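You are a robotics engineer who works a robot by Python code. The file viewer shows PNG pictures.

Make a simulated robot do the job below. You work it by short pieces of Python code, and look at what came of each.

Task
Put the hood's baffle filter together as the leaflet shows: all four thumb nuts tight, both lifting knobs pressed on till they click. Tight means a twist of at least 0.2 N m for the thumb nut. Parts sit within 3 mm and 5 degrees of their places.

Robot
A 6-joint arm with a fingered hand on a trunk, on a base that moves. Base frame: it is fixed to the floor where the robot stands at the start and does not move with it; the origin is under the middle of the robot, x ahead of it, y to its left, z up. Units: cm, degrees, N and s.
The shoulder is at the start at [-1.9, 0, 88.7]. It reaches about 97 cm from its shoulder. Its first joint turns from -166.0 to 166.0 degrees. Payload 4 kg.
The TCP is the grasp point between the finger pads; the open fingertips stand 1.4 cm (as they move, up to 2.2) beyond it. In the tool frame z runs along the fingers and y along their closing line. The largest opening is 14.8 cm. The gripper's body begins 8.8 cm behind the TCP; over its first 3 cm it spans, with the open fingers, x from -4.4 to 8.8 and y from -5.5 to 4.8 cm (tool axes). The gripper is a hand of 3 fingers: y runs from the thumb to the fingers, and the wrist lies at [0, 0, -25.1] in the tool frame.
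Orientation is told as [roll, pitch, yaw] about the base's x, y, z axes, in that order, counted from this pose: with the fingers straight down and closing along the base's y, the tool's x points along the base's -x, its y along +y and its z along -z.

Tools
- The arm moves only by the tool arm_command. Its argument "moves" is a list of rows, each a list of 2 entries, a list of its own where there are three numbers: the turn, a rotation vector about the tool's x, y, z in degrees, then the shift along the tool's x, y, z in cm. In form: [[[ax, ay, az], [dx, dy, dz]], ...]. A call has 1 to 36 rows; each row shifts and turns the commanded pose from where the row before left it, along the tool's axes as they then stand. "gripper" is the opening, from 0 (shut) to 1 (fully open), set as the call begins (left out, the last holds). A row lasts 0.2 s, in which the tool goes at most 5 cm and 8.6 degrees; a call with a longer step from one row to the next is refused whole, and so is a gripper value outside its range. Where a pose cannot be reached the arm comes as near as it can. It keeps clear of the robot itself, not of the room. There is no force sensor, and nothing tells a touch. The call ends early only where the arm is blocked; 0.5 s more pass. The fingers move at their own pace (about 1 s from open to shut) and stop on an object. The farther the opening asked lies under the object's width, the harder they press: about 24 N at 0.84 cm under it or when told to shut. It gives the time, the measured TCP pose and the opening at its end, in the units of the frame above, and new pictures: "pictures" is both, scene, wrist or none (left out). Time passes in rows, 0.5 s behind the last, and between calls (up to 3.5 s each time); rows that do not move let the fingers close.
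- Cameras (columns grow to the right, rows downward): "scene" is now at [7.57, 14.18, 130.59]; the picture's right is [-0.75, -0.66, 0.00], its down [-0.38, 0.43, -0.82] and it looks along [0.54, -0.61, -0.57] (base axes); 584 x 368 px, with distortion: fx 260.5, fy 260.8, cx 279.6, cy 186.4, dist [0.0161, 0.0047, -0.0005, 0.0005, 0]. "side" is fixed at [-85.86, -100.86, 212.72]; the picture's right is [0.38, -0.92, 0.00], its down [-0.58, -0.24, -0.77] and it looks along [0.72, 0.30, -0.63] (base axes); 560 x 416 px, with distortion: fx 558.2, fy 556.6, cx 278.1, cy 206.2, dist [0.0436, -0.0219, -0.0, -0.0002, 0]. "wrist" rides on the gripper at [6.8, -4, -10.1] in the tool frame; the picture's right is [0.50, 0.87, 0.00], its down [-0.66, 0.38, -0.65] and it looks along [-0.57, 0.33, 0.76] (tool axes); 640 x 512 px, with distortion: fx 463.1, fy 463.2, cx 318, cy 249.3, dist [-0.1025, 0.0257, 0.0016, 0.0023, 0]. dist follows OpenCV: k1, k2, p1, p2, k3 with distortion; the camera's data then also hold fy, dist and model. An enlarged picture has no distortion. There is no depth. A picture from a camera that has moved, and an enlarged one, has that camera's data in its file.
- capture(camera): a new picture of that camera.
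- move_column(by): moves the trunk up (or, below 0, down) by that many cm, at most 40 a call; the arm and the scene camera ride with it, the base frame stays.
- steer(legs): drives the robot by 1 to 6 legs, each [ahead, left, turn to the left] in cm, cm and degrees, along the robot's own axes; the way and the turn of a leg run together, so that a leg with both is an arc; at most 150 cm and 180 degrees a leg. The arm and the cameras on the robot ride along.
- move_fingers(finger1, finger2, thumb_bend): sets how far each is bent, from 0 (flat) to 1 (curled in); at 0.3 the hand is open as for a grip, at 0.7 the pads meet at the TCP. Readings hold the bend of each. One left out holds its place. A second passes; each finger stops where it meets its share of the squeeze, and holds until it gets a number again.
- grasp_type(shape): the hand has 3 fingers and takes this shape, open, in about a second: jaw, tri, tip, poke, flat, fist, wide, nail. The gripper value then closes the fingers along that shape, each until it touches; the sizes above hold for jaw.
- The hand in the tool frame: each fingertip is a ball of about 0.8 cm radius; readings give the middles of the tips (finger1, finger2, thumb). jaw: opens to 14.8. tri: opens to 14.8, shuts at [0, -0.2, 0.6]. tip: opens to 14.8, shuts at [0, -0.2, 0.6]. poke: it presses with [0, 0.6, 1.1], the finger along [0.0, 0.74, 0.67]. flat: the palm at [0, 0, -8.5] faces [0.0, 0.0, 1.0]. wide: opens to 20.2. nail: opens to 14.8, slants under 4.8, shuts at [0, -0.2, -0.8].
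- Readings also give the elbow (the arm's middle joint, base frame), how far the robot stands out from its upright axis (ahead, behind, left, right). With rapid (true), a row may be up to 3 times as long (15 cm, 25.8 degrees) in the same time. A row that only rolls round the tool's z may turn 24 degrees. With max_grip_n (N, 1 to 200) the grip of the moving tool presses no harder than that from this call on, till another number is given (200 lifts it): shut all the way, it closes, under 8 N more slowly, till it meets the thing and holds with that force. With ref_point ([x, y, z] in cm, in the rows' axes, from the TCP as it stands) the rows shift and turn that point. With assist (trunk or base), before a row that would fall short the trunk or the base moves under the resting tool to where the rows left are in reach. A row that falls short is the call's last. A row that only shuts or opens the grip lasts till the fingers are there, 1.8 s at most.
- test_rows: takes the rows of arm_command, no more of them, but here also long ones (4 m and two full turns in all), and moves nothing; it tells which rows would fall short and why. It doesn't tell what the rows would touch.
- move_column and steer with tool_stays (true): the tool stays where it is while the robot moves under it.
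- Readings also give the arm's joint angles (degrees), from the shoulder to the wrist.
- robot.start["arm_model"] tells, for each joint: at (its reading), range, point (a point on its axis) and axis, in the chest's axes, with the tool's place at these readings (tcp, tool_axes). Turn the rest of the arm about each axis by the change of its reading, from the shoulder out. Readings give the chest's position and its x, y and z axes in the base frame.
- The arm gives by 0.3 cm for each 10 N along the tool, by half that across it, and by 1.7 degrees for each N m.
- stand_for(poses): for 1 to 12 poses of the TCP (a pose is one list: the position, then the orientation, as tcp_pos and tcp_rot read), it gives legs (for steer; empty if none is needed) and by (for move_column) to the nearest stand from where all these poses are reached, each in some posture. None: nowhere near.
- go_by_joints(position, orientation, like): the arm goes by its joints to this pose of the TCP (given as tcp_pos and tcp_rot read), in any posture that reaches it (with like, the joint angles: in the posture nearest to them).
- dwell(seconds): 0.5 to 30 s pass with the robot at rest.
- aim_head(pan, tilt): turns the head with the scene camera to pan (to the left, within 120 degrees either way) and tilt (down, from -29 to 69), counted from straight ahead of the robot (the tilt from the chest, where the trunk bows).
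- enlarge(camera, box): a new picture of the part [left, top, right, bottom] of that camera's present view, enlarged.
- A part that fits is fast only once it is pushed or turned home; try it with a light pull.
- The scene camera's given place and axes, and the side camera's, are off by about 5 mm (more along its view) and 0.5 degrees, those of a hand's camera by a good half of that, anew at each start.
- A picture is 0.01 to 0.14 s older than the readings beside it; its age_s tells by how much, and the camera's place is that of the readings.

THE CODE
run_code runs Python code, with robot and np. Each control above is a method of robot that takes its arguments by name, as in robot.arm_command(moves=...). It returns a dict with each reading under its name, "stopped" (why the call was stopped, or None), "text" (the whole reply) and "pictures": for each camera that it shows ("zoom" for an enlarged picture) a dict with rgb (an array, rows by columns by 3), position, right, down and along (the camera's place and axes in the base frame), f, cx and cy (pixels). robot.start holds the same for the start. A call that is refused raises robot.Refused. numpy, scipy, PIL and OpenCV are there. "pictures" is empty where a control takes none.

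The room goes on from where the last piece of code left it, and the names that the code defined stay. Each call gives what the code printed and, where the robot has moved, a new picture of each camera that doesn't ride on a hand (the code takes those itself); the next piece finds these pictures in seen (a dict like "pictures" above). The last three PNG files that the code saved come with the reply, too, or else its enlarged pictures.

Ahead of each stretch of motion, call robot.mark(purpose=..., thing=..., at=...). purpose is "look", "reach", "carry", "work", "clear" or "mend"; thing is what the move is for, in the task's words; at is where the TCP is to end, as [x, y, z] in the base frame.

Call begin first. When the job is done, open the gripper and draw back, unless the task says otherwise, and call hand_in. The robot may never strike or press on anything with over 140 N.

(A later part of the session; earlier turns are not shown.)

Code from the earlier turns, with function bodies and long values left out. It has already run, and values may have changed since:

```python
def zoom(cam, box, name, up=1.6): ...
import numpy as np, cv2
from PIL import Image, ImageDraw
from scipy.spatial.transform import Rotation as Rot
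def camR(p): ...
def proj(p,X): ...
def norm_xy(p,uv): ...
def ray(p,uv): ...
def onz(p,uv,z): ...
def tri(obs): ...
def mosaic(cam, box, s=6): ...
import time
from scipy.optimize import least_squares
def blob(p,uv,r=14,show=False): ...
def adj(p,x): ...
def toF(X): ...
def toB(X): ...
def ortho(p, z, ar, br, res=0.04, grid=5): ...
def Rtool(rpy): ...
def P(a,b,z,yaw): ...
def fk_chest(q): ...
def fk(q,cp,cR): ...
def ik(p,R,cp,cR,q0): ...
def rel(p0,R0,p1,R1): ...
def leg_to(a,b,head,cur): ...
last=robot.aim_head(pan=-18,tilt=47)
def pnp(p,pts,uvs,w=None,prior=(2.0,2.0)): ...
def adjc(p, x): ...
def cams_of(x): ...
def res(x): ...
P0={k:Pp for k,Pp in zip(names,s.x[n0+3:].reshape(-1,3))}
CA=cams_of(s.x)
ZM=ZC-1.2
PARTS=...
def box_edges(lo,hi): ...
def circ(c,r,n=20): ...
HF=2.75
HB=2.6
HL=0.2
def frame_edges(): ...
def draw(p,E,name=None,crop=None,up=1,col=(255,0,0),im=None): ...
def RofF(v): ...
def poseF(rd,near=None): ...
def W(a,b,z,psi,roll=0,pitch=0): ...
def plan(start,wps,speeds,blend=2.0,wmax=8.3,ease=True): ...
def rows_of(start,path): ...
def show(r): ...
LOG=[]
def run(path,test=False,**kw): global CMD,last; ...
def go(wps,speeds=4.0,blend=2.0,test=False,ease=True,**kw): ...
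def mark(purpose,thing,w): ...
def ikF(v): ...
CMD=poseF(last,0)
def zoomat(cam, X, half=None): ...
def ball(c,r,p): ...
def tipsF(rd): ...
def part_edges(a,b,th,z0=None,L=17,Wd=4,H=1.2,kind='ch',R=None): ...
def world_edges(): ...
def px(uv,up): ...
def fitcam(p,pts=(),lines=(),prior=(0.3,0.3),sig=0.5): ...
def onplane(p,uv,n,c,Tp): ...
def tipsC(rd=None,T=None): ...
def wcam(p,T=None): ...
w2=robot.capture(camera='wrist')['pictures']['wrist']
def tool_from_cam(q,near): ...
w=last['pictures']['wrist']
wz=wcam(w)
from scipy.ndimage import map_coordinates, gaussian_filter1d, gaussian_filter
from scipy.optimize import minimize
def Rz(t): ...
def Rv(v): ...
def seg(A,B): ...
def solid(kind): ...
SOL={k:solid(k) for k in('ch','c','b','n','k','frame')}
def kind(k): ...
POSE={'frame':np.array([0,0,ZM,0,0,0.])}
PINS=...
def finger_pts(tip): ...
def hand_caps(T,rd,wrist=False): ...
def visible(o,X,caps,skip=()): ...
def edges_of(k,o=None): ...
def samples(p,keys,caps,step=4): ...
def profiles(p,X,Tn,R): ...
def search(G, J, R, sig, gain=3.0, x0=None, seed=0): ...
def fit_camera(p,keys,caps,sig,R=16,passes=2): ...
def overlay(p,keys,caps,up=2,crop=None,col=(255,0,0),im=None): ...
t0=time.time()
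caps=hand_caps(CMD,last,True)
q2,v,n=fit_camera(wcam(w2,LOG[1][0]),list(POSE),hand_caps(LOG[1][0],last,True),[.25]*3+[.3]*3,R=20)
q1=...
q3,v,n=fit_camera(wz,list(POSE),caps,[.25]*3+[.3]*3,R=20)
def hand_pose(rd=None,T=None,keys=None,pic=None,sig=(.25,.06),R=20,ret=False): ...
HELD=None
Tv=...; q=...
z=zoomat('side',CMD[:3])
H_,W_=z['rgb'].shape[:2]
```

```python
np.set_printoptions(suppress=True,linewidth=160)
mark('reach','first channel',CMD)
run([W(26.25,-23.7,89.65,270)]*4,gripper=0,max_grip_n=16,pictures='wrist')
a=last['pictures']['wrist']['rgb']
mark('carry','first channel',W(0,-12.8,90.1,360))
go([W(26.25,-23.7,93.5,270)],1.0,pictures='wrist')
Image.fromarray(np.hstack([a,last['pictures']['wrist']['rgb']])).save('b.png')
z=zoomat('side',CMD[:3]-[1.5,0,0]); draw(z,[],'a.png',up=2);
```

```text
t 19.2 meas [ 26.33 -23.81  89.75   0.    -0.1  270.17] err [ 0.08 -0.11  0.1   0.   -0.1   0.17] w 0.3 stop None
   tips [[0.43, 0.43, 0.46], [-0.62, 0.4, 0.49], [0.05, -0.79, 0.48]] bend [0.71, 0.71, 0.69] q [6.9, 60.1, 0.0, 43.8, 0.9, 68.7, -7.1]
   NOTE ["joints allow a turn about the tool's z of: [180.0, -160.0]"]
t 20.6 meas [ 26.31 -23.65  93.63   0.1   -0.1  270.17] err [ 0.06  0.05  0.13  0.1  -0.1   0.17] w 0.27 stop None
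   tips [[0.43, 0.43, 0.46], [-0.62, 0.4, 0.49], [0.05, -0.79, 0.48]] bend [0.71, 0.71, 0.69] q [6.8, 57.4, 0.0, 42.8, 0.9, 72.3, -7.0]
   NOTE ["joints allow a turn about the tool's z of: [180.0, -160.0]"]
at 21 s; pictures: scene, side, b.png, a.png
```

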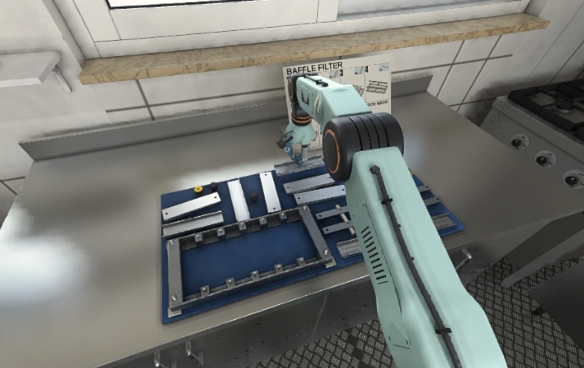

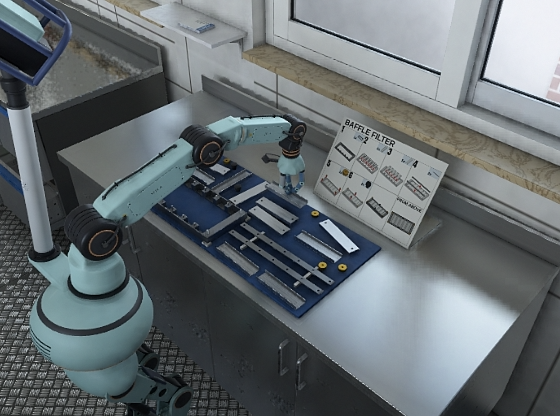

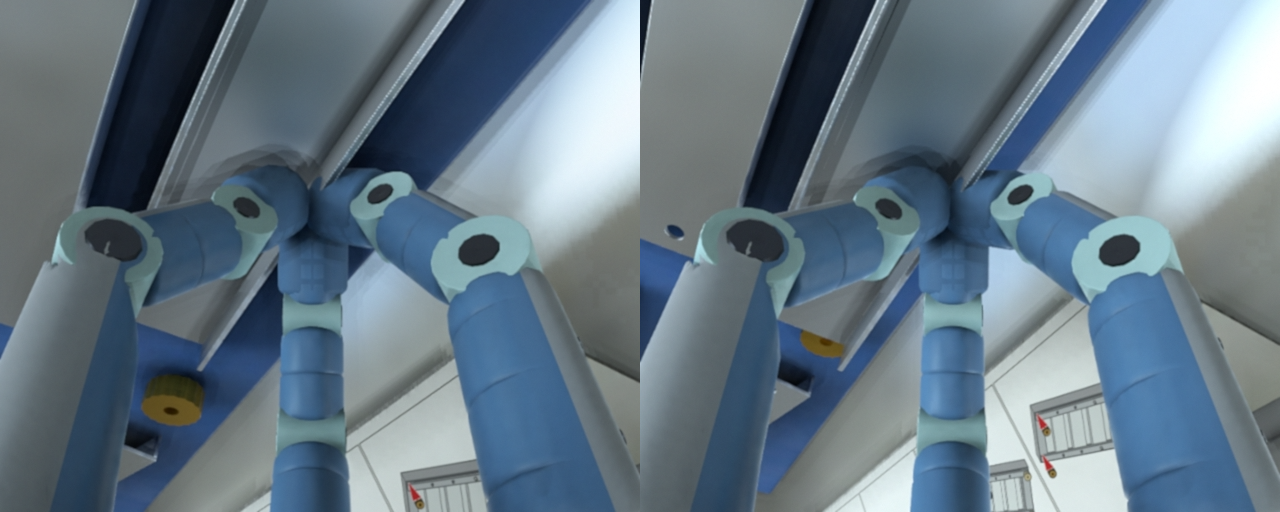

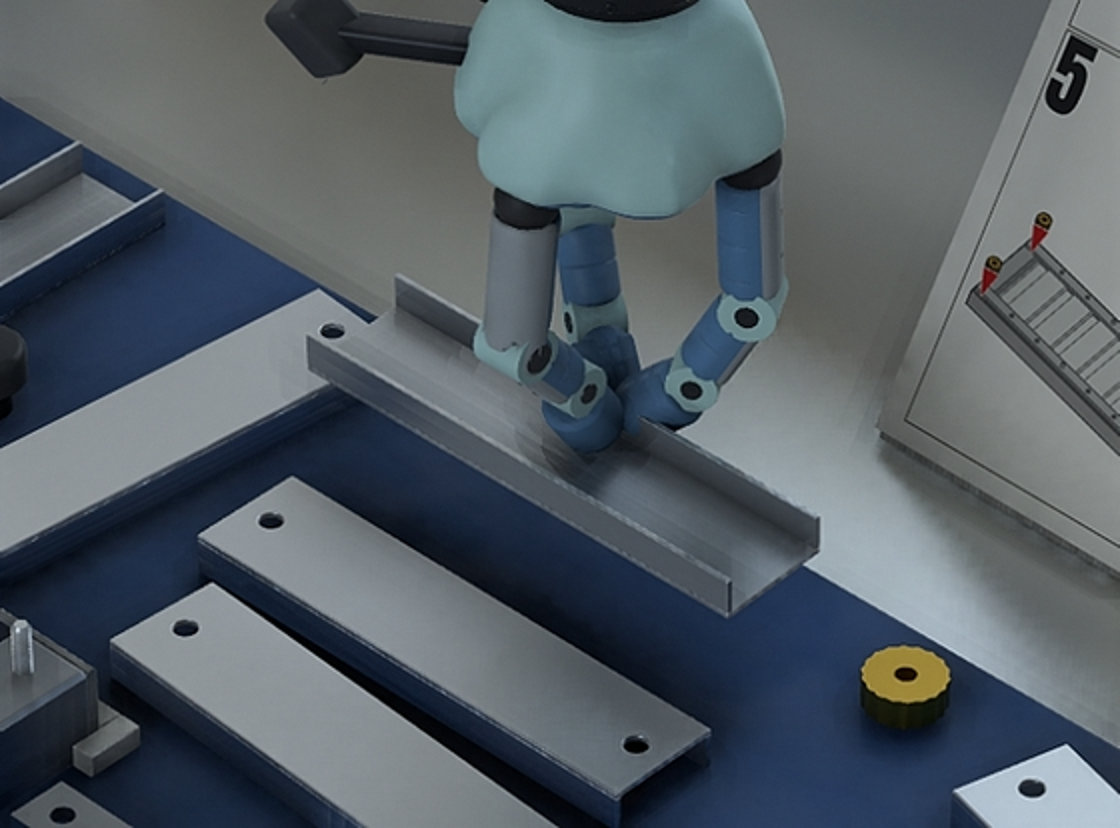

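```python
def fit_part(key,views,sig,R=14,passes=2,weights=None):
    # views: list of (picture, caps)
    for it in range(passes):
        v0=POSE[key].copy(); Gs=[];Js=[];ns=[]
        for j,(p,caps) in enumerate(views):
            X,Tn=samples(p,[key],caps); ns.append(len(X))
            if len(X)<5: continue
            uv,n,G=profiles(p,X,Tn,R); Xl=(X-v0[:3])@Rv(v0); J=[]
            for i in range(6):
                v=v0+np.eye(6)[i]*.01; J.append(((proj(p,toB(Xl@Rv(v).T+v[:3]))-uv)*n).sum(1)/.01)
            Gs.append(G*(weights[j] if weights else 1)); Js.append(np.stack(J,1))
        x,val=search(np.vstack(Gs),np.vstack(Js),R,np.array(sig)*(1 if it==0 else .5)); POSE[key]=v0+x
    print('   part',key,POSE[key].round(2),round(val,3),ns); return POSE[key]
def ext_view(cam,X,Tv,rd=None,reg=True):
    rd=rd or last; z=zoomat(cam,X); caps=hand_caps(Tv,rd)
    if reg:
        z2,v,n=fit_camera(z,[k for k in POSE if k!=HELD],caps,[.02,.02,.03,.06,.06,.03] if cam=='scene' else [.01,.01,.01,.01,.01,.01],R=10)
        print('   ',cam,'shift px',(proj(z2,toB(X))-proj(z,toB(X)))[0].round(1),v,n); z=z2
    return z,caps
def held_pose(T,G): 
    R=RofF(T)@G[1]; e=Rot.from_matrix(R).as_euler('xyz',degrees=True); return np.r_[T[:3]+RofF(T)@G[0],e]
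def grip_of(T,v): return (RofF(T).T@(v[:3]-T[:3]),RofF(T).T@Rv(v))
def tool_for(v,G,near):
    R=Rv(v)@G[1].T; e=Rot.from_matrix(R@np.diag([-1.,1,-1])).as_euler('xyz',degrees=True); e[2]+=360*np.round((near-e[2])/360); return np.r_[v[:3]-R@G[0],e]
def panel(views,key,name,up=1.5):
    ims=[]
    for p,caps in views:
        im=overlay(p,[k for k in POSE if k!=key],caps,up=up,col=(255,255,0))
        if key: im=overlay(p,[key],caps,up=up,im=im)
        ims.append(im)
    if len(ims)==3:
        l=ims[0]; r=ims[1:]; w=max(i.shape[1] for i in r); r=np.vstack([np.pad(i,((0,0),(0,w-i.shape[1]),(0,0))) for i in r])
        h=max(l.shape[0],r.shape[0]); out=np.hstack([np.pad(i,((0,h-i.shape[0]),(0,0),(0,0))) for i in (l,r)])
    else:
        h=max(i.shape[0] for i in ims); out=np.hstack([np.pad(i,((0,h-i.shape[0]),(0,0),(0,0))) for i in ims])
    Image.fromarray(out).save(name)
HELD='ch3'
POSE['ch3']=POSE['ch3']+[0.05,0,3.85,0,0,0]
Tv,q=hand_pose(sig=(.25,.02))
views=[(q,hand_caps(Tv,last,True)),ext_view('side',POSE[HELD][:3],Tv),ext_view('scene',POSE[HELD][:3],Tv)]
fit_part(HELD,views,[.2,.2,.2,2,1,1])
GR=grip_of(Tv,POSE[HELD]); print(GR[0].round(2),GR[1].round(3))
panel(views,HELD,'a.png')
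```

```text
vision [ 26.55 -23.99  93.5    0.1   -0.11 270.18] -cmd [ 0.3  -0.29  0.    0.1  -0.11  0.18] -read [ 0.24 -0.35 -0.13  0.   -0.01  0.01] 0.619 157
    side shift px [0.1 0.9] 0.744 1181
    scene shift px [ 0.3 -0.3] 0.778 465
   part ch3 [ 24.46 -23.57  92.18  -2.31   0.21  89.79] 0.527 [358, 376, 283]
[ 0.43 -2.09  1.32] [[ 1.     0.007  0.002]
 [ 0.007 -0.999 -0.038]
 [ 0.002  0.038 -0.999]]
at 21 s; pictures: a.png
```

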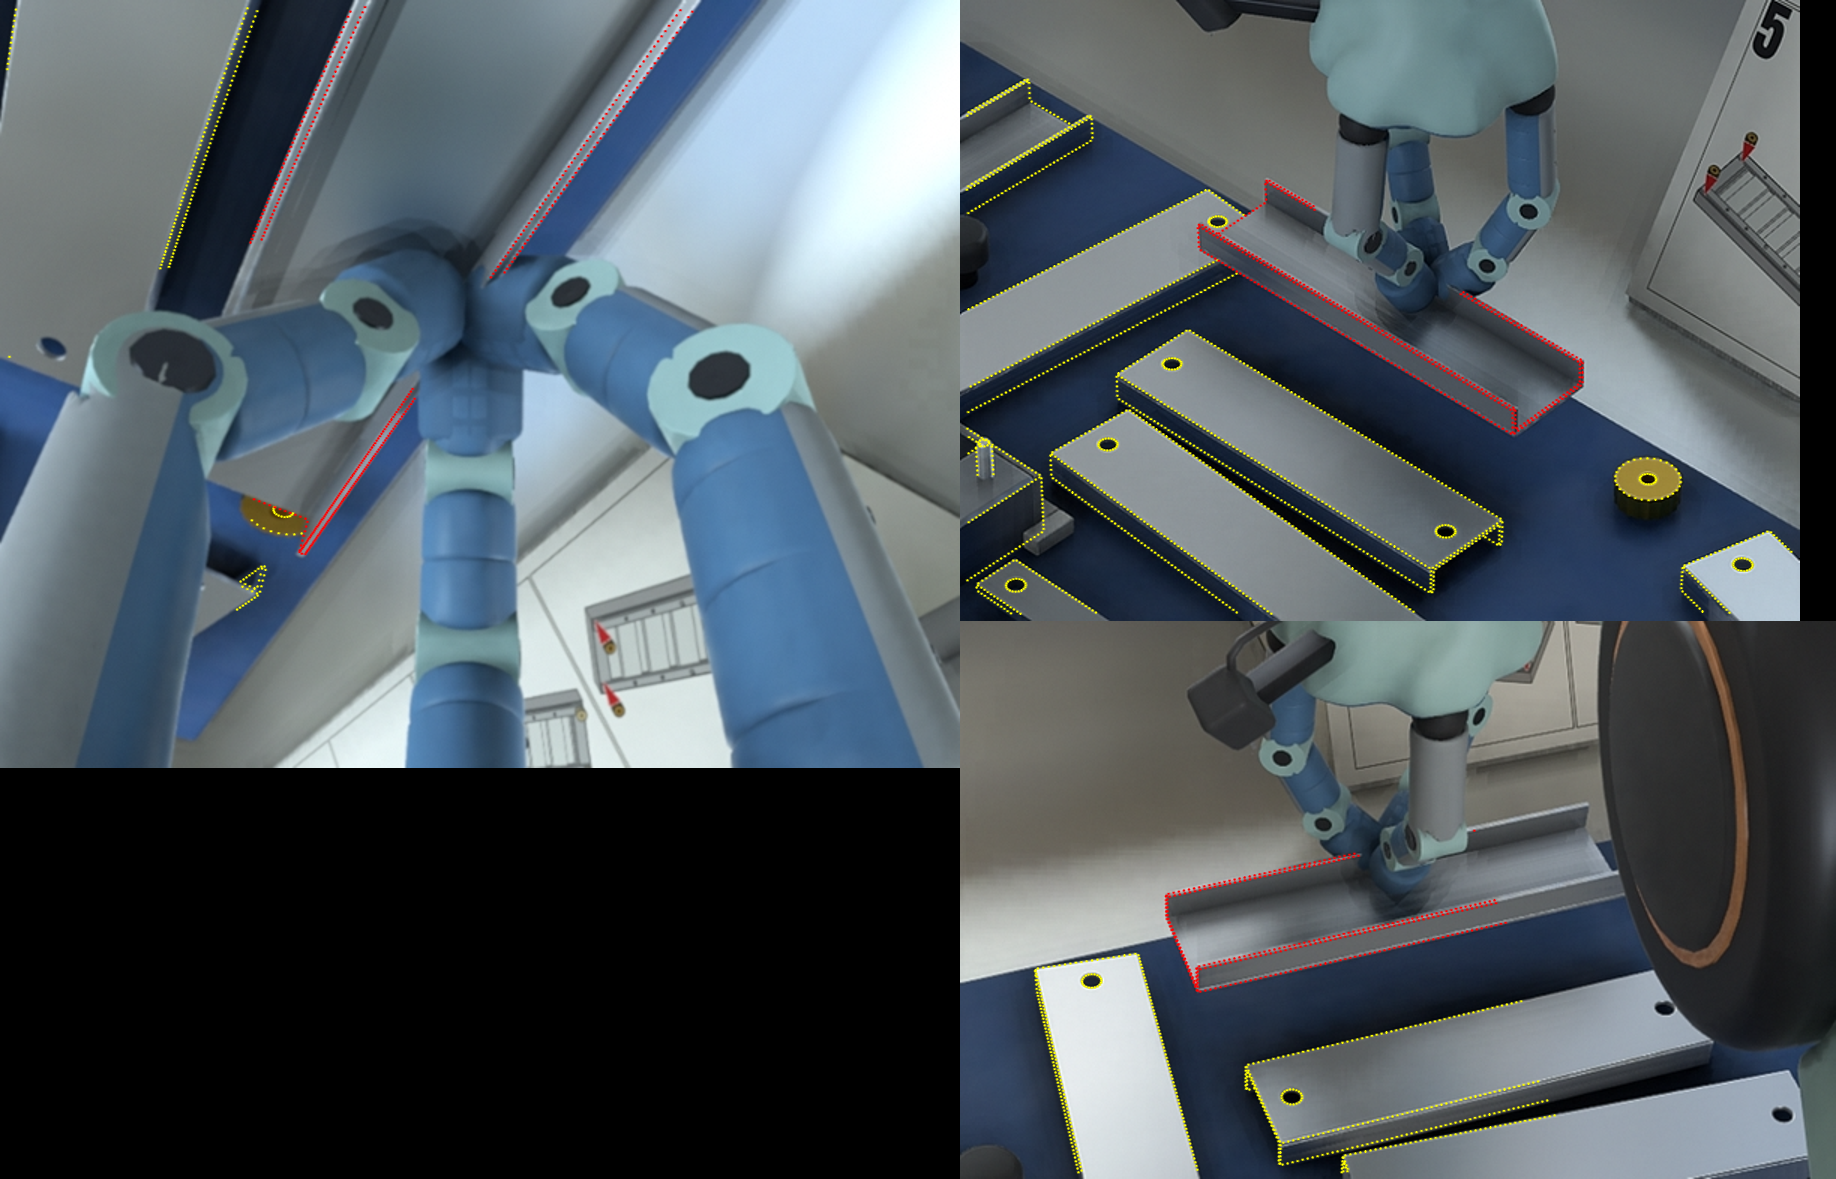

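```python
fit_part(HELD,views[1:],[.1,.1,.1,1,.5,.5])
m=poseF(last,270); GR=grip_of(m,POSE[HELD]); print(GR[0].round(2))
def offs(): 
    return poseF(last,CMD[5])-CMD
hov=tool_for(np.array([0,-15,ZM+3.3,0,0,180.]),GR,360); print(hov)
def measure(key=None,sig=(.25,.25,.25,1,.7,.7),name='a.png',cams=('side','scene'),hs=(.2,.02),up=1.2):
    global GR,Tv,views
    key=key or HELD
    m=poseF(last,CMD[5])
    if key==HELD: POSE[key]=held_pose(m,GR)
    pic=last['pictures'].get('wrist') or robot.capture(camera='wrist')['pictures']['wrist']
    Tv,q=hand_pose(pic=pic,sig=hs,keys=[k for k in POSE if k!=key])
    views=[(q,hand_caps(Tv,last,True))]+[ext_view(c,POSE[key][:3],Tv) for c in cams]
    v0=POSE[key].copy()
    fit_part(key,views[1:],sig); ve=POSE[key].copy()
    fit_part(key,views,np.array(sig)*.3)
    if key==HELD: GR=grip_of(m,POSE[key]); print('   grip(read)',GR[0].round(2),'grip(vis)',grip_of(Tv,POSE[key])[0].round(2))
    panel(views,key,name,up)
    return POSE[key]
mid=hov+[0,0,2.6,0,0,0]
go([W(25,-23.2,96.3,274),mid,hov],[2.5,3.5,1.2],blend=[2.5,1.5,0],pictures='wrist')
measure();
```

```text
part ch3 [ 24.51 -23.57  92.09  -1.62  -0.25  90.21] 0.543 [372, 282]
[ 0.09 -1.8   1.54]
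[  0.08074599 -13.16417639  93.32312126  -1.51909587  -0.35320665 359.96965851]
t 23.9 meas [  0.01 -13.24  93.45  -1.6   -0.2  359.87] err [-0.07 -0.08  0.13 -0.08  0.15 -0.1 ] w 0.24 stop None
   tips [[0.43, 0.43, 0.46], [-0.62, 0.4, 0.49], [0.05, -0.79, 0.48]] bend [0.71, 0.71, 0.69] q [-4.1, 19.3, 0.0, 118.7, -3.7, 34.7, -82.5]
   NOTE ["joints allow a turn about the tool's z of: [250.0, -90.0]"]
   vision [  0.15 -13.41  93.6   -1.57  -0.18 359.84] -cmd [ 0.07 -0.25  0.28 -0.05  0.18 -0.13] -read [ 0.14 -0.17  0.15  0.03  0.02 -0.03] 0.488 1026
    side shift px [0.4 0.7] 0.624 1872
    scene shift px [-0.3  0.1] 0.585 904
   part ch3 [ -0.14 -15.57  92.24  -1.18  -0.14 179.77] 0.575 [406, 297]
   part ch3 [ -0.17 -15.52  92.3   -2.94  -0.31 179.67] 0.524 [366, 406, 298]
   grip(read) [ 0.18 -2.24  1.21] grip(vis) [ 0.32 -2.07  1.36]
at 24 s; pictures: scene, side, a.png
```

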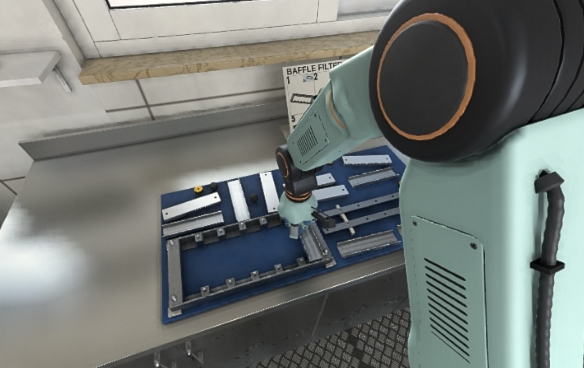

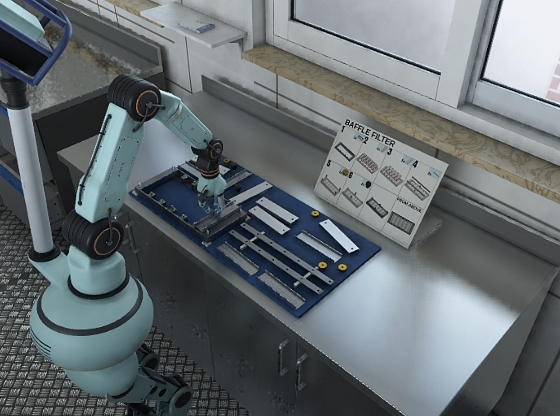

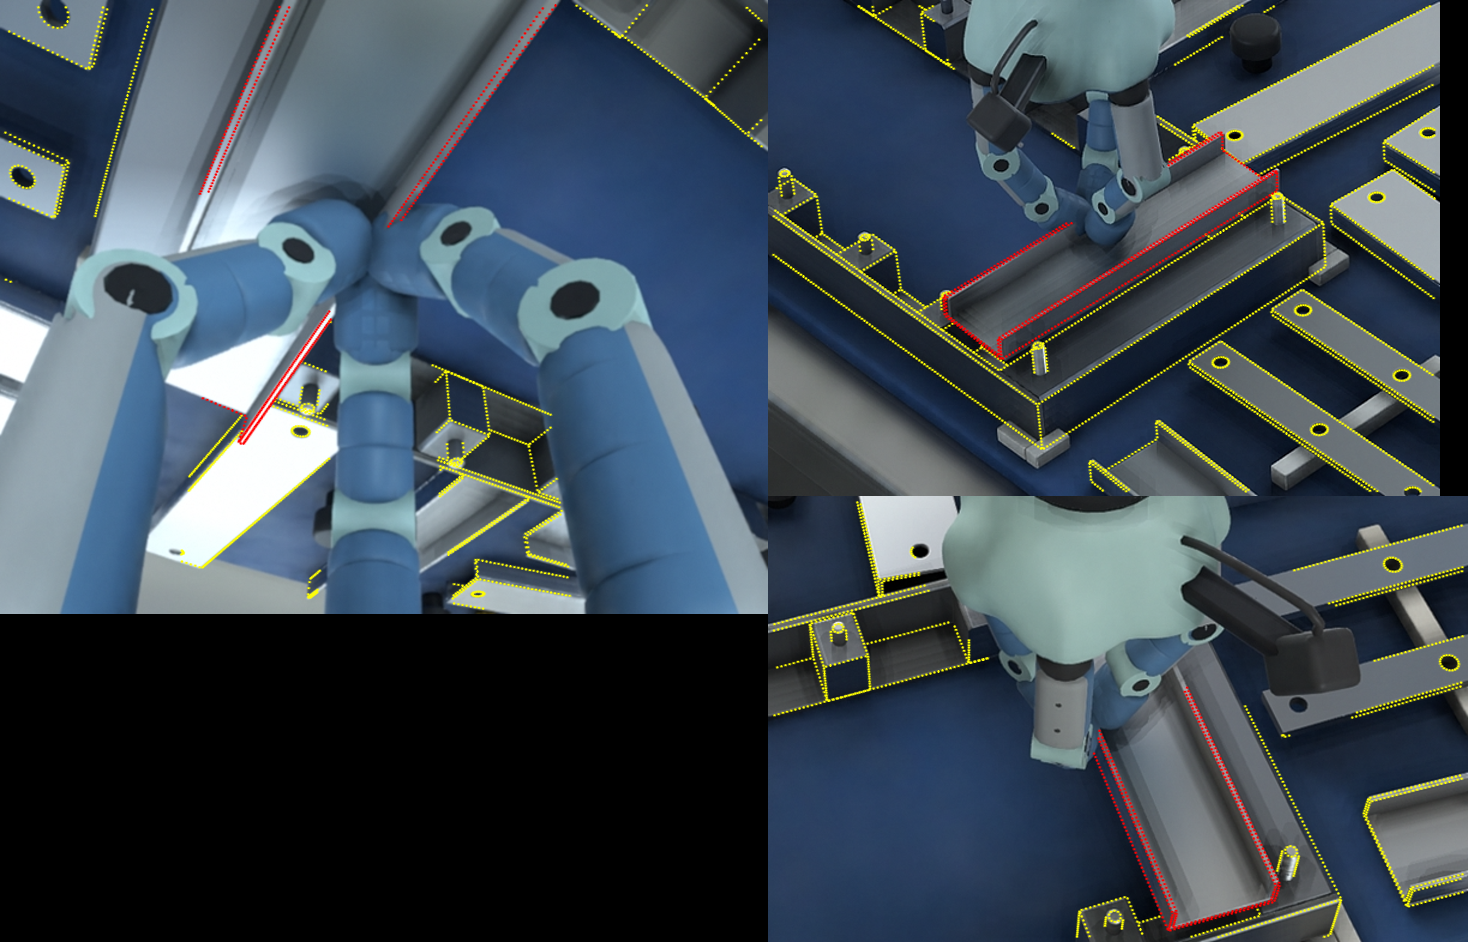

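```python
def closeup(view,X,key,half=70,up=5,keys=None):
    p,caps=view; u,v=proj(p,toB(X))[0]; H_,W_=p['rgb'].shape[:2]
    u=int(np.clip(u,half,W_-half)); v=int(np.clip(v,half,H_-half)); crop=(u-half,v-half,u+half,v+half)
    im=overlay(p,[k for k in POSE if k!=key],caps,up=up,crop=crop,col=(255,255,0))
    return overlay(p,[key],caps,up=up,crop=crop,im=im) if key else im
v=POSE[HELD]; e1=v[:3]+[-8,0,0]; e2=v[:3]+[8,0,0]
Image.fromarray(np.vstack([np.hstack([closeup(views[1],e1,HELD),closeup(views[1],e2,HELD)]),np.hstack([closeup(views[2],e1,HELD),closeup(views[0],e2+[0,1,0],HELD)])])).save('a.png')
Image.fromarray(overlay(views[0][0],[HELD],views[0][1],up=4,crop=(150,0,500,200))).save('b.png')
```

```text
at 24 s; pictures: a.png, b.png
```

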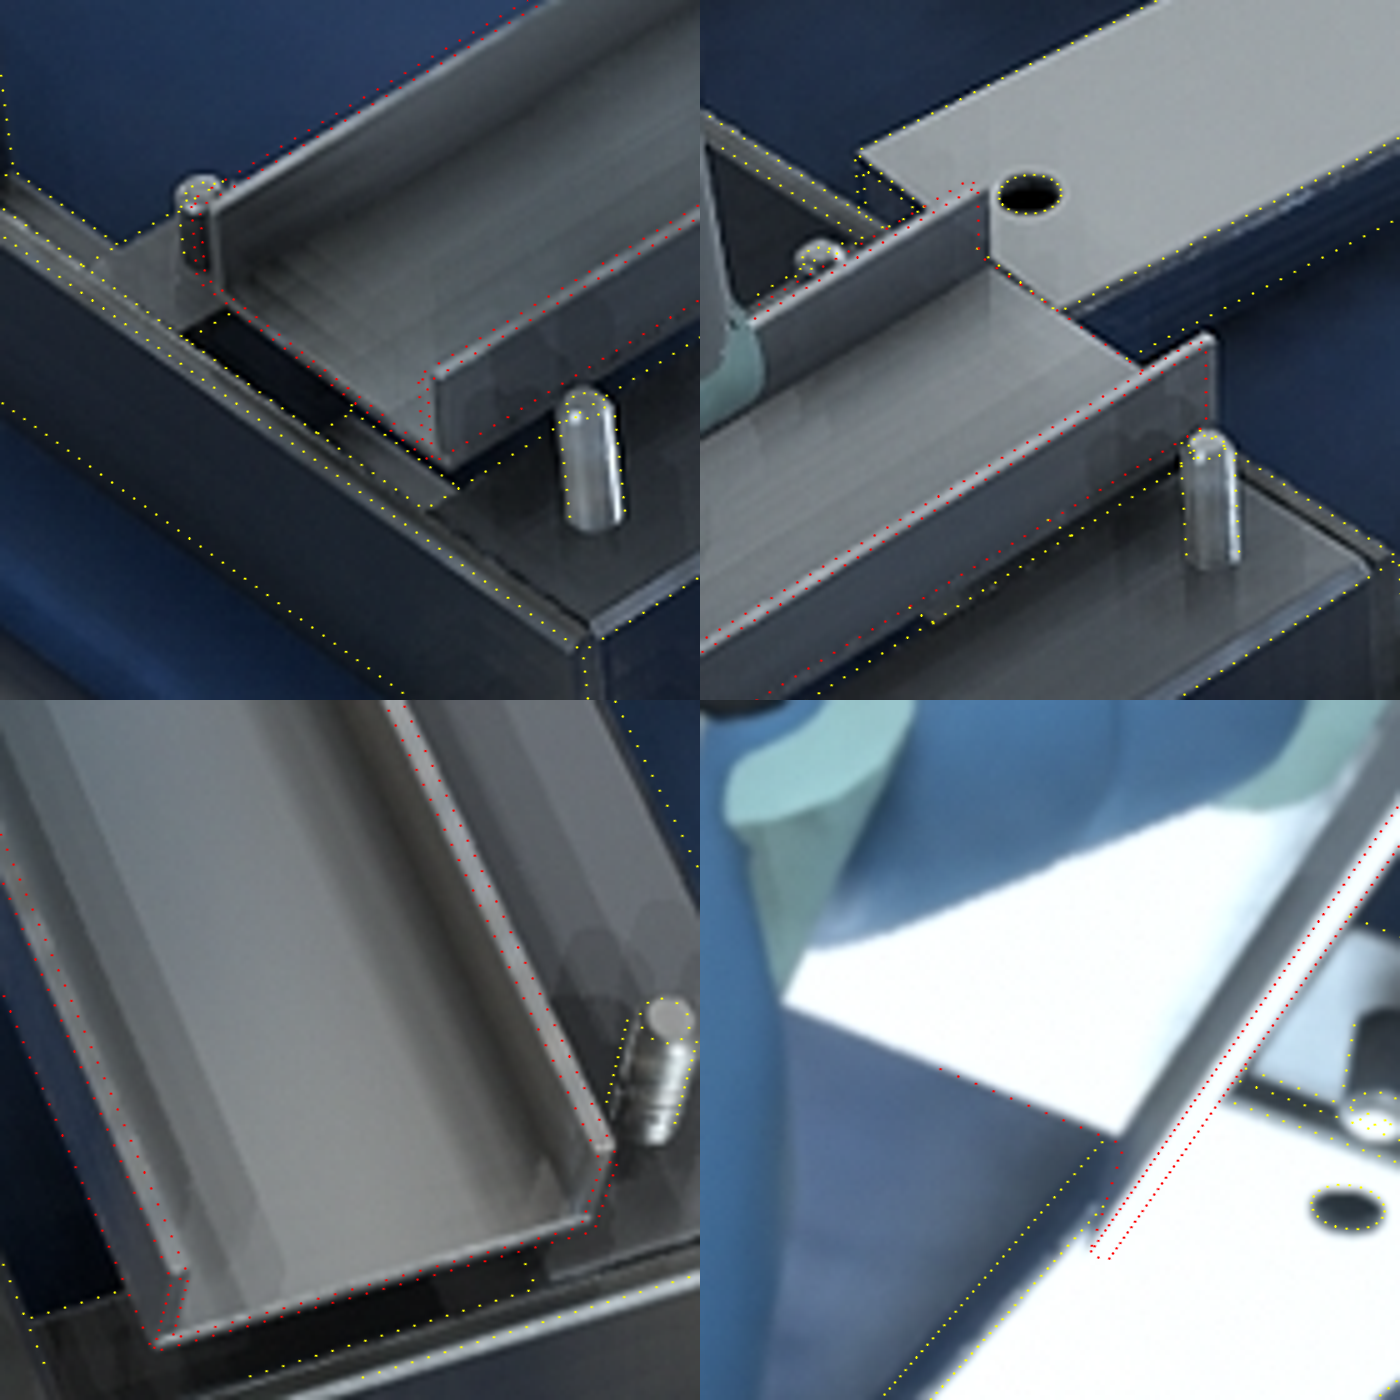

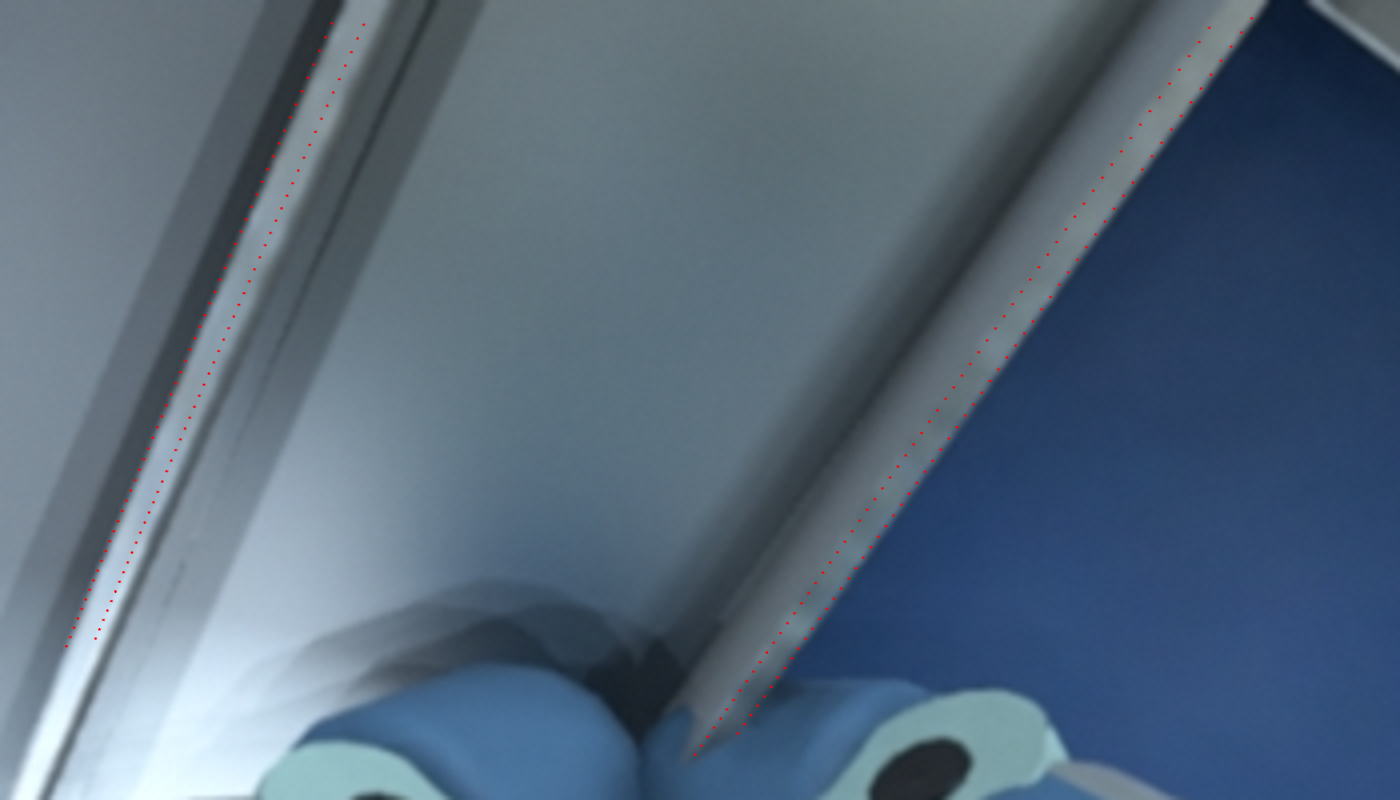

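```python
def crop_of(view,X,half=70):
    p=view[0]; u,v=proj(p,toB(X))[0]; H_,W_=p['rgb'].shape[:2]
    return np.array([int(np.clip(u,half,W_-half))-half,int(np.clip(v,half,H_-half))-half])
cr=[crop_of(views[1],e1),crop_of(views[1],e2),crop_of(views[2],e1),crop_of(views[0],e2+[0,1,0])]
def fit_pts(v0,obs,sig=(.5,.5,.5,3,1,1)):
    f=lambda x: np.r_[np.concatenate([proj(p,toB(Rv(v0+x)@np.array(Xl)+(v0+x)[:3]))[0]-uv for p,Xl,uv in obs])/.5,x/np.array(sig)]
    s=least_squares(f,np.zeros(6)); return v0+s.x,(s.fun[:-6]*.5).round(1)
# local x points to -a, local y to -b
obs=[(views[1][0],[8.5,-1.9,1.2],px((213,208),5)+cr[0]),(views[1][0],[8.5,1.9,1.2],px((436,376),5)+cr[0]),(views[1][0],[8.5,2,0],px((445,468),5)+cr[0]),
(views[1][0],[-8.5,-1.9,1.2],px((286,191),5)+cr[1]),(views[1][0],[-8.5,1.9,1.2],px((511,337),5)+cr[1]),
(views[2][0],[8.5,-1.9,1.2],px((182,573),5)+cr[2]),(views[2][0],[8.5,1.9,1.2],px((608,444),5)+cr[2]),(views[2][0],[8.5,-2,0],px((155,650),5)+cr[2])]
vm,e=fit_pts(POSE[HELD],obs); print(vm.round(2),e)
vm2,e=fit_pts(POSE[HELD],obs+[(views[0][0],[-8.5,-1.8,.2],px((420,436),5)+cr[3])]); print(vm2.round(2),e)
# size check on the free channels in the first sharp pictures
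def solid2(kind,t=.2,H=1.2,Wd=2.0,L=8.5):
    if kind=='ch':
        bx=[([-L,-Wd,0],[L,Wd,t]),([-L,-Wd,0],[L,t-Wd,H]),([-L,Wd-t,0],[L,Wd,H])]
        prof=[(-Wd,0),(-Wd,H),(t-Wd,H),(t-Wd,t),(Wd-t,t),(Wd-t,H),(Wd,H),(Wd,0)]
    else:
        bx=[([-L,-Wd,H-t],[L,Wd,H]),([-L,-Wd,0],[L,t-Wd,H]),([-L,Wd-t,0],[L,Wd,H])]
        prof=[(-Wd,H),(-Wd,0),(t-Wd,0),(t-Wd,H-t),(Wd-t,H-t),(Wd-t,0),(Wd,0),(Wd,H)]
    E=[seg([-L,y,z],[L,y,z]) for y,z in prof if not (kind=='ch' and z==t)]
    for x in(-L,L): E+=[seg([x,*prof[i]],[x,*prof[(i+1)%8]]) for i in range(8)]
    if kind=='c': E+=circ([7.4,0,H],.375)+circ([-7.4,0,H],.375)
    return bx,E
SOL['ch']=solid2('ch'); SOL['c']=solid2('c')
POSE[HELD]=vm.copy(); fit_part(HELD,views[1:],[.1,.1,.1,1,.3,.3]); fit_part(HELD,views,[.1,.1,.1,1,.3,.3])
zw=robot.enlarge(camera='wrist',box=[170,270,290,380])['pictures']['zoom']; zw=wcam(zw,Tv)
Image.fromarray(overlay(zw,[HELD,'frame'],[],up=2)).save('a.png')
Image.fromarray(np.hstack([closeup((CA['W'],[]),[-7,-23.5,89],'ch5',100,4),closeup((CA['T'],[]),[-7,-23.5,89],'ch5',80,5)])).save('b.png')
```

```text
[ -0.04 -15.61  92.2   -0.9   -0.26 179.75] [-0.6  1.  -0.4  0.2  0.6 -0.9 -0.2 -0.1 -0.2  0.3 -0.1 -0.2 -0.3  0.8  0.3 -1.1]
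[ -0.04 -15.57  92.17  -1.2   -0.43 179.99] [-0.5  0.9 -0.1  0.2  0.8 -0.9 -0.9 -0.  -0.7  0.6 -0.1 -0.3 -0.5  0.7  0.2 -1.1 -0.6 -0. ]
   part ch3 [ -0.13 -15.57  92.25  -1.77  -0.07 179.65] 0.595 [406, 295]
   part ch3 [ -0.18 -15.5   92.28  -3.27  -0.64 179.8 ] 0.54 [368, 406, 297]
at 24 s; pictures: a.png, b.png
```

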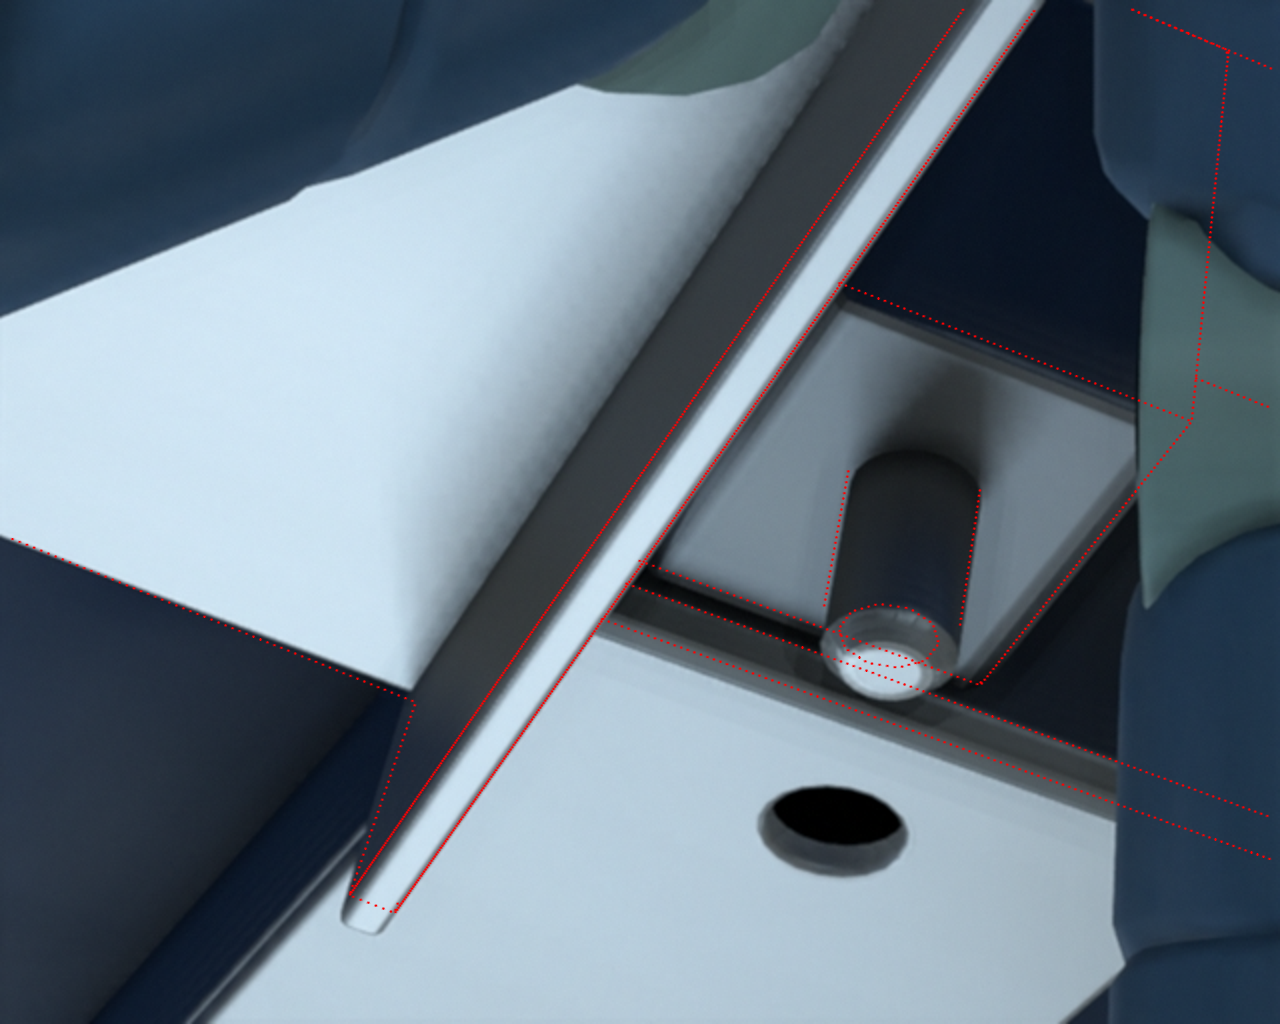

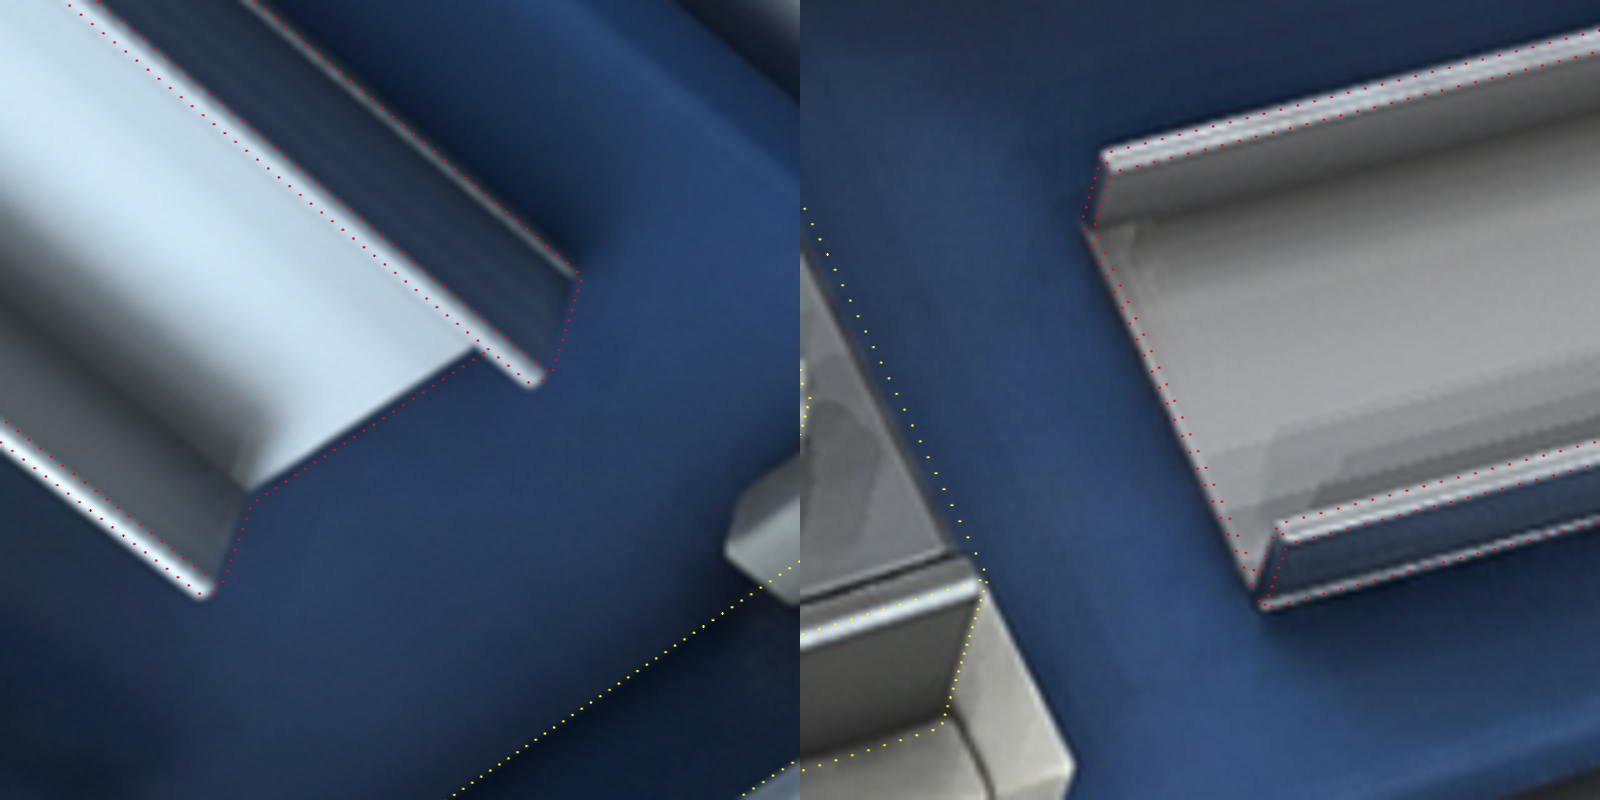

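```python
def fit_general(edgefun,x0,sig,views,R=8,passes=2,step=3,gain=3):
    x=np.array(x0,float)
    for it in range(passes):
        E=np.array(edgefun(x)); dE=[(np.array(edgefun(x+np.eye(len(x))[i]*.01))-E) for i in range(len(x))]
        Gs=[];Js=[]
        for p,caps in views:
            o=toF(p['position']); H_,W_=p['rgb'].shape[:2]; I=[];T=[]
            for i,(A,B) in enumerate(E):
                L=np.linalg.norm(B-A); n=max(1,int(min(L,3+L*.3)*p['f']/max(8,np.linalg.norm(o-(A+B)/2))/step)); I+=[i]*n; T+=list((np.arange(n)+.5)/n)
            I=np.array(I);T=np.array(T)[:,None]; at=lambda E_:E_[I,0]*(1-T)+E_[I,1]*T
            X=at(E); Tn=E[I,1]-E[I,0]; Tn/=np.linalg.norm(Tn,axis=1)[:,None]
            c=(toB(X)-p['position'])@camR(p); uv=proj(p,toB(X))
            ok=(c[:,2]>2)&(np.hypot(c[:,0],c[:,1])<1.6*c[:,2])&(uv[:,0]>4)&(uv[:,0]<W_-5)&(uv[:,1]>4)&(uv[:,1]<H_-5)
            if ok.sum()<5: continue
            ok[ok]=visible(o,X[ok],caps)
            if ok.sum()<5: continue
            uv,n,G=profiles(p,X[ok],Tn[ok],R)
            Js.append(np.stack([((proj(p,toB((X+at(d))[ok]))-uv)*n).sum(1)/.01 for d in dE],1)); Gs.append(G)
        dx,val=search(np.vstack(Gs),np.vstack(Js),R,np.array(sig)*(1 if it==0 else .5),gain=gain); x=x+dx
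    return x,round(val,3)
SOL['ch']=solid2('ch',.15); SOL['c']=solid2('c',.15)
c0=hand_caps(poseF(robot.start),robot.start)
V0=[(CA['S'],c0),(CA['D'],c0),(CA['W'],hand_caps(poseF(robot.start),robot.start,True)),(CA['T'],[])]
keep=POSE['ch3'].copy(); POSE['ch3']=np.array([24.21,-23.7,ZM,0,0,90])
def place(E,v): R=Rv(v); return [(R@A+v[:3],R@B+v[:3]) for A,B in E]
for k in ['ch1','ch2','ch3','ch4','ch5','ch6','c1','c2','c3','c4','c5']:
    v0=POSE[k]
    fn=lambda x: place(solid2(kind(k),x[4],x[5],x[6],x[7])[1],v0+[x[0],x[1],x[2],0,0,x[3]])
    x,val=fit_general(fn,[0,0,0,0,.15,1.2,2,8.5],[.05,.05,.08,.2,.03,.08,.03,.03],V0); print(k,x.round(3),val,'top',round(ZM+x[2]+x[5],2))
POSE['ch3']=keep
```

```text
ch1 [ 0.01   0.054 -0.068  0.028  0.006  1.287  2.014  8.482] 0.836 top 89.75
ch2 [-0.055  0.018  0.125 -0.081 -0.002  1.068  2.006  8.48 ] 0.832 top 89.72
ch3 [-0.03   0.036 -0.09  -0.061  0.011  1.313  2.025  8.464] 0.772 top 89.76
ch4 [-0.022  0.016 -0.048  0.013  0.004  1.27   2.01   8.49 ] 0.854 top 89.75
ch5 [-0.001  0.008 -0.013 -0.093 -0.     1.24   2.017  8.506] 0.789 top 89.76
ch6 [ 0.016 -0.016 -0.072  0.024  0.004  1.256  2.015  8.475] 0.77 top 89.72
c1 [ 0.002  0.001 -0.173  0.045  0.033  1.366  2.003  8.51 ] 0.73 top 89.73
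c2 [ 0.    -0.002 -0.156 -0.039  0.193  1.356  1.998  8.506] 0.764 top 89.73
c3 [-0.003  0.01  -0.168 -0.026  0.03   1.368  2.012  8.513] 0.804 top 89.73
c4 [ 0.001  0.008 -0.169  0.023  0.036  1.375  2.004  8.521] 0.761 top 89.74
c5 [-0.005  0.006 -0.149 -0.021  0.168  1.35   1.994  8.51 ] 0.756 top 89.73
at 24 s; pictures: none, as the robot has not moved
```

```python
ZM=88.38; HP=1.35
SOL['ch']=solid2('ch',.15,HP); SOL['c']=solid2('c',.15,HP)
for k in POSE:
    if k!=HELD and k[0]!='b': POSE[k][2]=ZM
HF,HB,HL=2.9,2.75,.35
def frame_solid(HF,HB,HL,bw=.9,ai=8.6,bi=17.1,al=6.4):
    bx=[([ai,-20.1,0],[8.9,20.1,HF]),([-8.9,-20.1,0],[-ai,20.1,HF]),([-ai,bi,0],[ai,20.1,HF]),([-ai,-20.1,0],[ai,-bi,HF]),([al,-bi,0],[ai,bi,HL]),([-ai,-bi,0],[-al,bi,HL])]
    E=box_edges([-8.9,-20.1,0],[8.9,20.1,HF])+box_edges([-ai,-bi,0],[ai,bi,HF])
    for sg in(-1,1):
        E+=[seg([sg*al,-bi,HL],[sg*al,bi,HL]),seg([sg*ai,-bi,HL],[sg*ai,bi,HL])]
        for b in(-12,-6,0,6,12):
            lo,hi=[min(sg*al,sg*ai),b-bw,HL],[max(sg*al,sg*ai),b+bw,HB]; bx.append((lo,hi)); E+=box_edges(lo,hi)
    return bx,E
SOL['frame']=frame_solid(HF,HB,HL)
SOL['n']=([([-1.1,-1.1,0],[1.1,1.1,1.38])],circ([0,0,1.38],1.27,30)+circ([0,0,1.38],.32)); SOL['k']=([([-1.2,-1.2,1.1],[1.2,1.2,2.4])],[])
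keep=POSE.pop('ch3')
for vv in (V0,V0[:1],V0[2:3],V0[3:]):
    x,val=fit_general(lambda x: place(frame_solid(*x)[1],POSE['frame']),[HF,HB,HL,.9,8.6,17.1,6.4],[.05]*7,vv,R=5); print(x.round(3),val)
POSE['ch3']=keep
print('pin top from the wrist close-up',[toF(onz(zw,px((880,672),2),z)).round(2) for z in (92.05,92.15,92.25)],'pin foot',toF(onz(zw,px((914,488),2),ZM+HB)).round(2))
PINS=[(sg*7.4,b,HB,3.75 if b else 4.25) for sg in(-1,1) for b in(-12,-6,0,6,12)]+[(sg*7.4,b,HF,4.65) for sg in(-1,1) for b in(-18.6,18.6)]
obs2=[(p,[X[0],np.sign(X[1])*1.925 if X[2]>1 else X[1],HP if X[2]>1 else X[2]],uv) for p,X,uv in obs]
vm,e=fit_pts(POSE[HELD],obs2); print(vm.round(2),e)
vm,e=fit_pts(POSE[HELD],obs2+[(zw,[-8.5,-1.925,HP],px((362,932),2)),(zw,[-8.5,-1.85,.15],px((412,690),2))]); print(vm.round(2),e)
POSE[HELD]=vm.copy(); fit_part(HELD,views[1:],[.1,.1,.1,1,.3,.3]); fit_part(HELD,views,[.1,.1,.1,1,.3,.3])
```

```text
[ 2.839  2.666  0.29   0.944  8.551 17.07   6.394] 0.516
[ 2.751  2.695  0.305  0.938  8.638 17.082  6.373] 0.558
[ 2.854  2.611  0.252  0.952  8.504 17.07   6.451] 0.476
[ 2.685  2.712  0.292  0.942  8.675 17.093  6.386] 0.601
pin top from the wrist close-up [array([  7.63, -11.93,  92.05]), array([  7.51, -11.97,  92.15]), array([  7.38, -12.02,  92.25])] pin foot [  7.47 -11.97  91.13]
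[ -0.05 -15.62  92.08  -0.65  -0.37 179.7 ] [-0.9  0.2 -0.2 -0.4  0.7  0.5 -0.3 -0.3  0.3  0.3 -0.6 -0.6  0.4  0.1  0.1  0.1]
[ -0.03 -15.57  92.14  -1.31   0.01 179.92] [-1.  -0.   0.  -0.1  0.9  0.5 -1.2 -2.6 -0.4 -1.5 -0.5 -0.7  0.3  0.1 -0.2 -0.1 -0.6 -1.2  0.4  0.6]
   part ch3 [ -0.06 -15.58  92.1   -1.2   -0.07 179.7 ] 0.636 [410, 297]
   part ch3 [ -0.08 -15.51  92.16  -3.35  -0.17 179.64] 0.542 [371, 412, 299]
at 24 s; pictures: none, as the robot has not moved
```

```python
def wmosaic(s=2.5,box=(0,0,640,512)):
    return mosaic('wrist',list(box),s=s)
WM=wmosaic(); WMq=wcam(WM,Tv); capsW=hand_caps(Tv,last,True)
POSE[HELD]=vm.copy()
WMq,v,n=fit_camera(WMq,[k for k in POSE if k!=HELD],capsW,[.1]*3+[.15]*3,R=12); print(v,n,(tool_from_cam(WMq,360)-Tv).round(2))
x,val=fit_general(lambda x: place(frame_solid(*x)[1],POSE['frame']),[HF,HB,HL,.9,8.6,17.1,6.4],[.05]*7,[(WMq,capsW)],R=8); print(x.round(3),val)
im=overlay(WMq,[k for k in POSE if k!=HELD],capsW,up=1,col=(255,255,0)); im=overlay(WMq,[HELD],capsW,up=1,im=im); Image.fromarray(im).save('a.png')
zb=robot.enlarge(camera='wrist',box=[340,300,480,420])['pictures']['zoom']
for k_ in('position','right','down','along'): zb[k_]=WMq[k_]
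Image.fromarray(overlay(zb,['frame'],[],up=2)).save('b.png')
```

```text
0.47 2574 [ 0.03 -0.01 -0.12  0.09 -0.    0.18]
[ 2.92   2.64   0.296  0.953  8.712 17.101  6.399] 0.467
at 24 s; pictures: a.png, b.png
```

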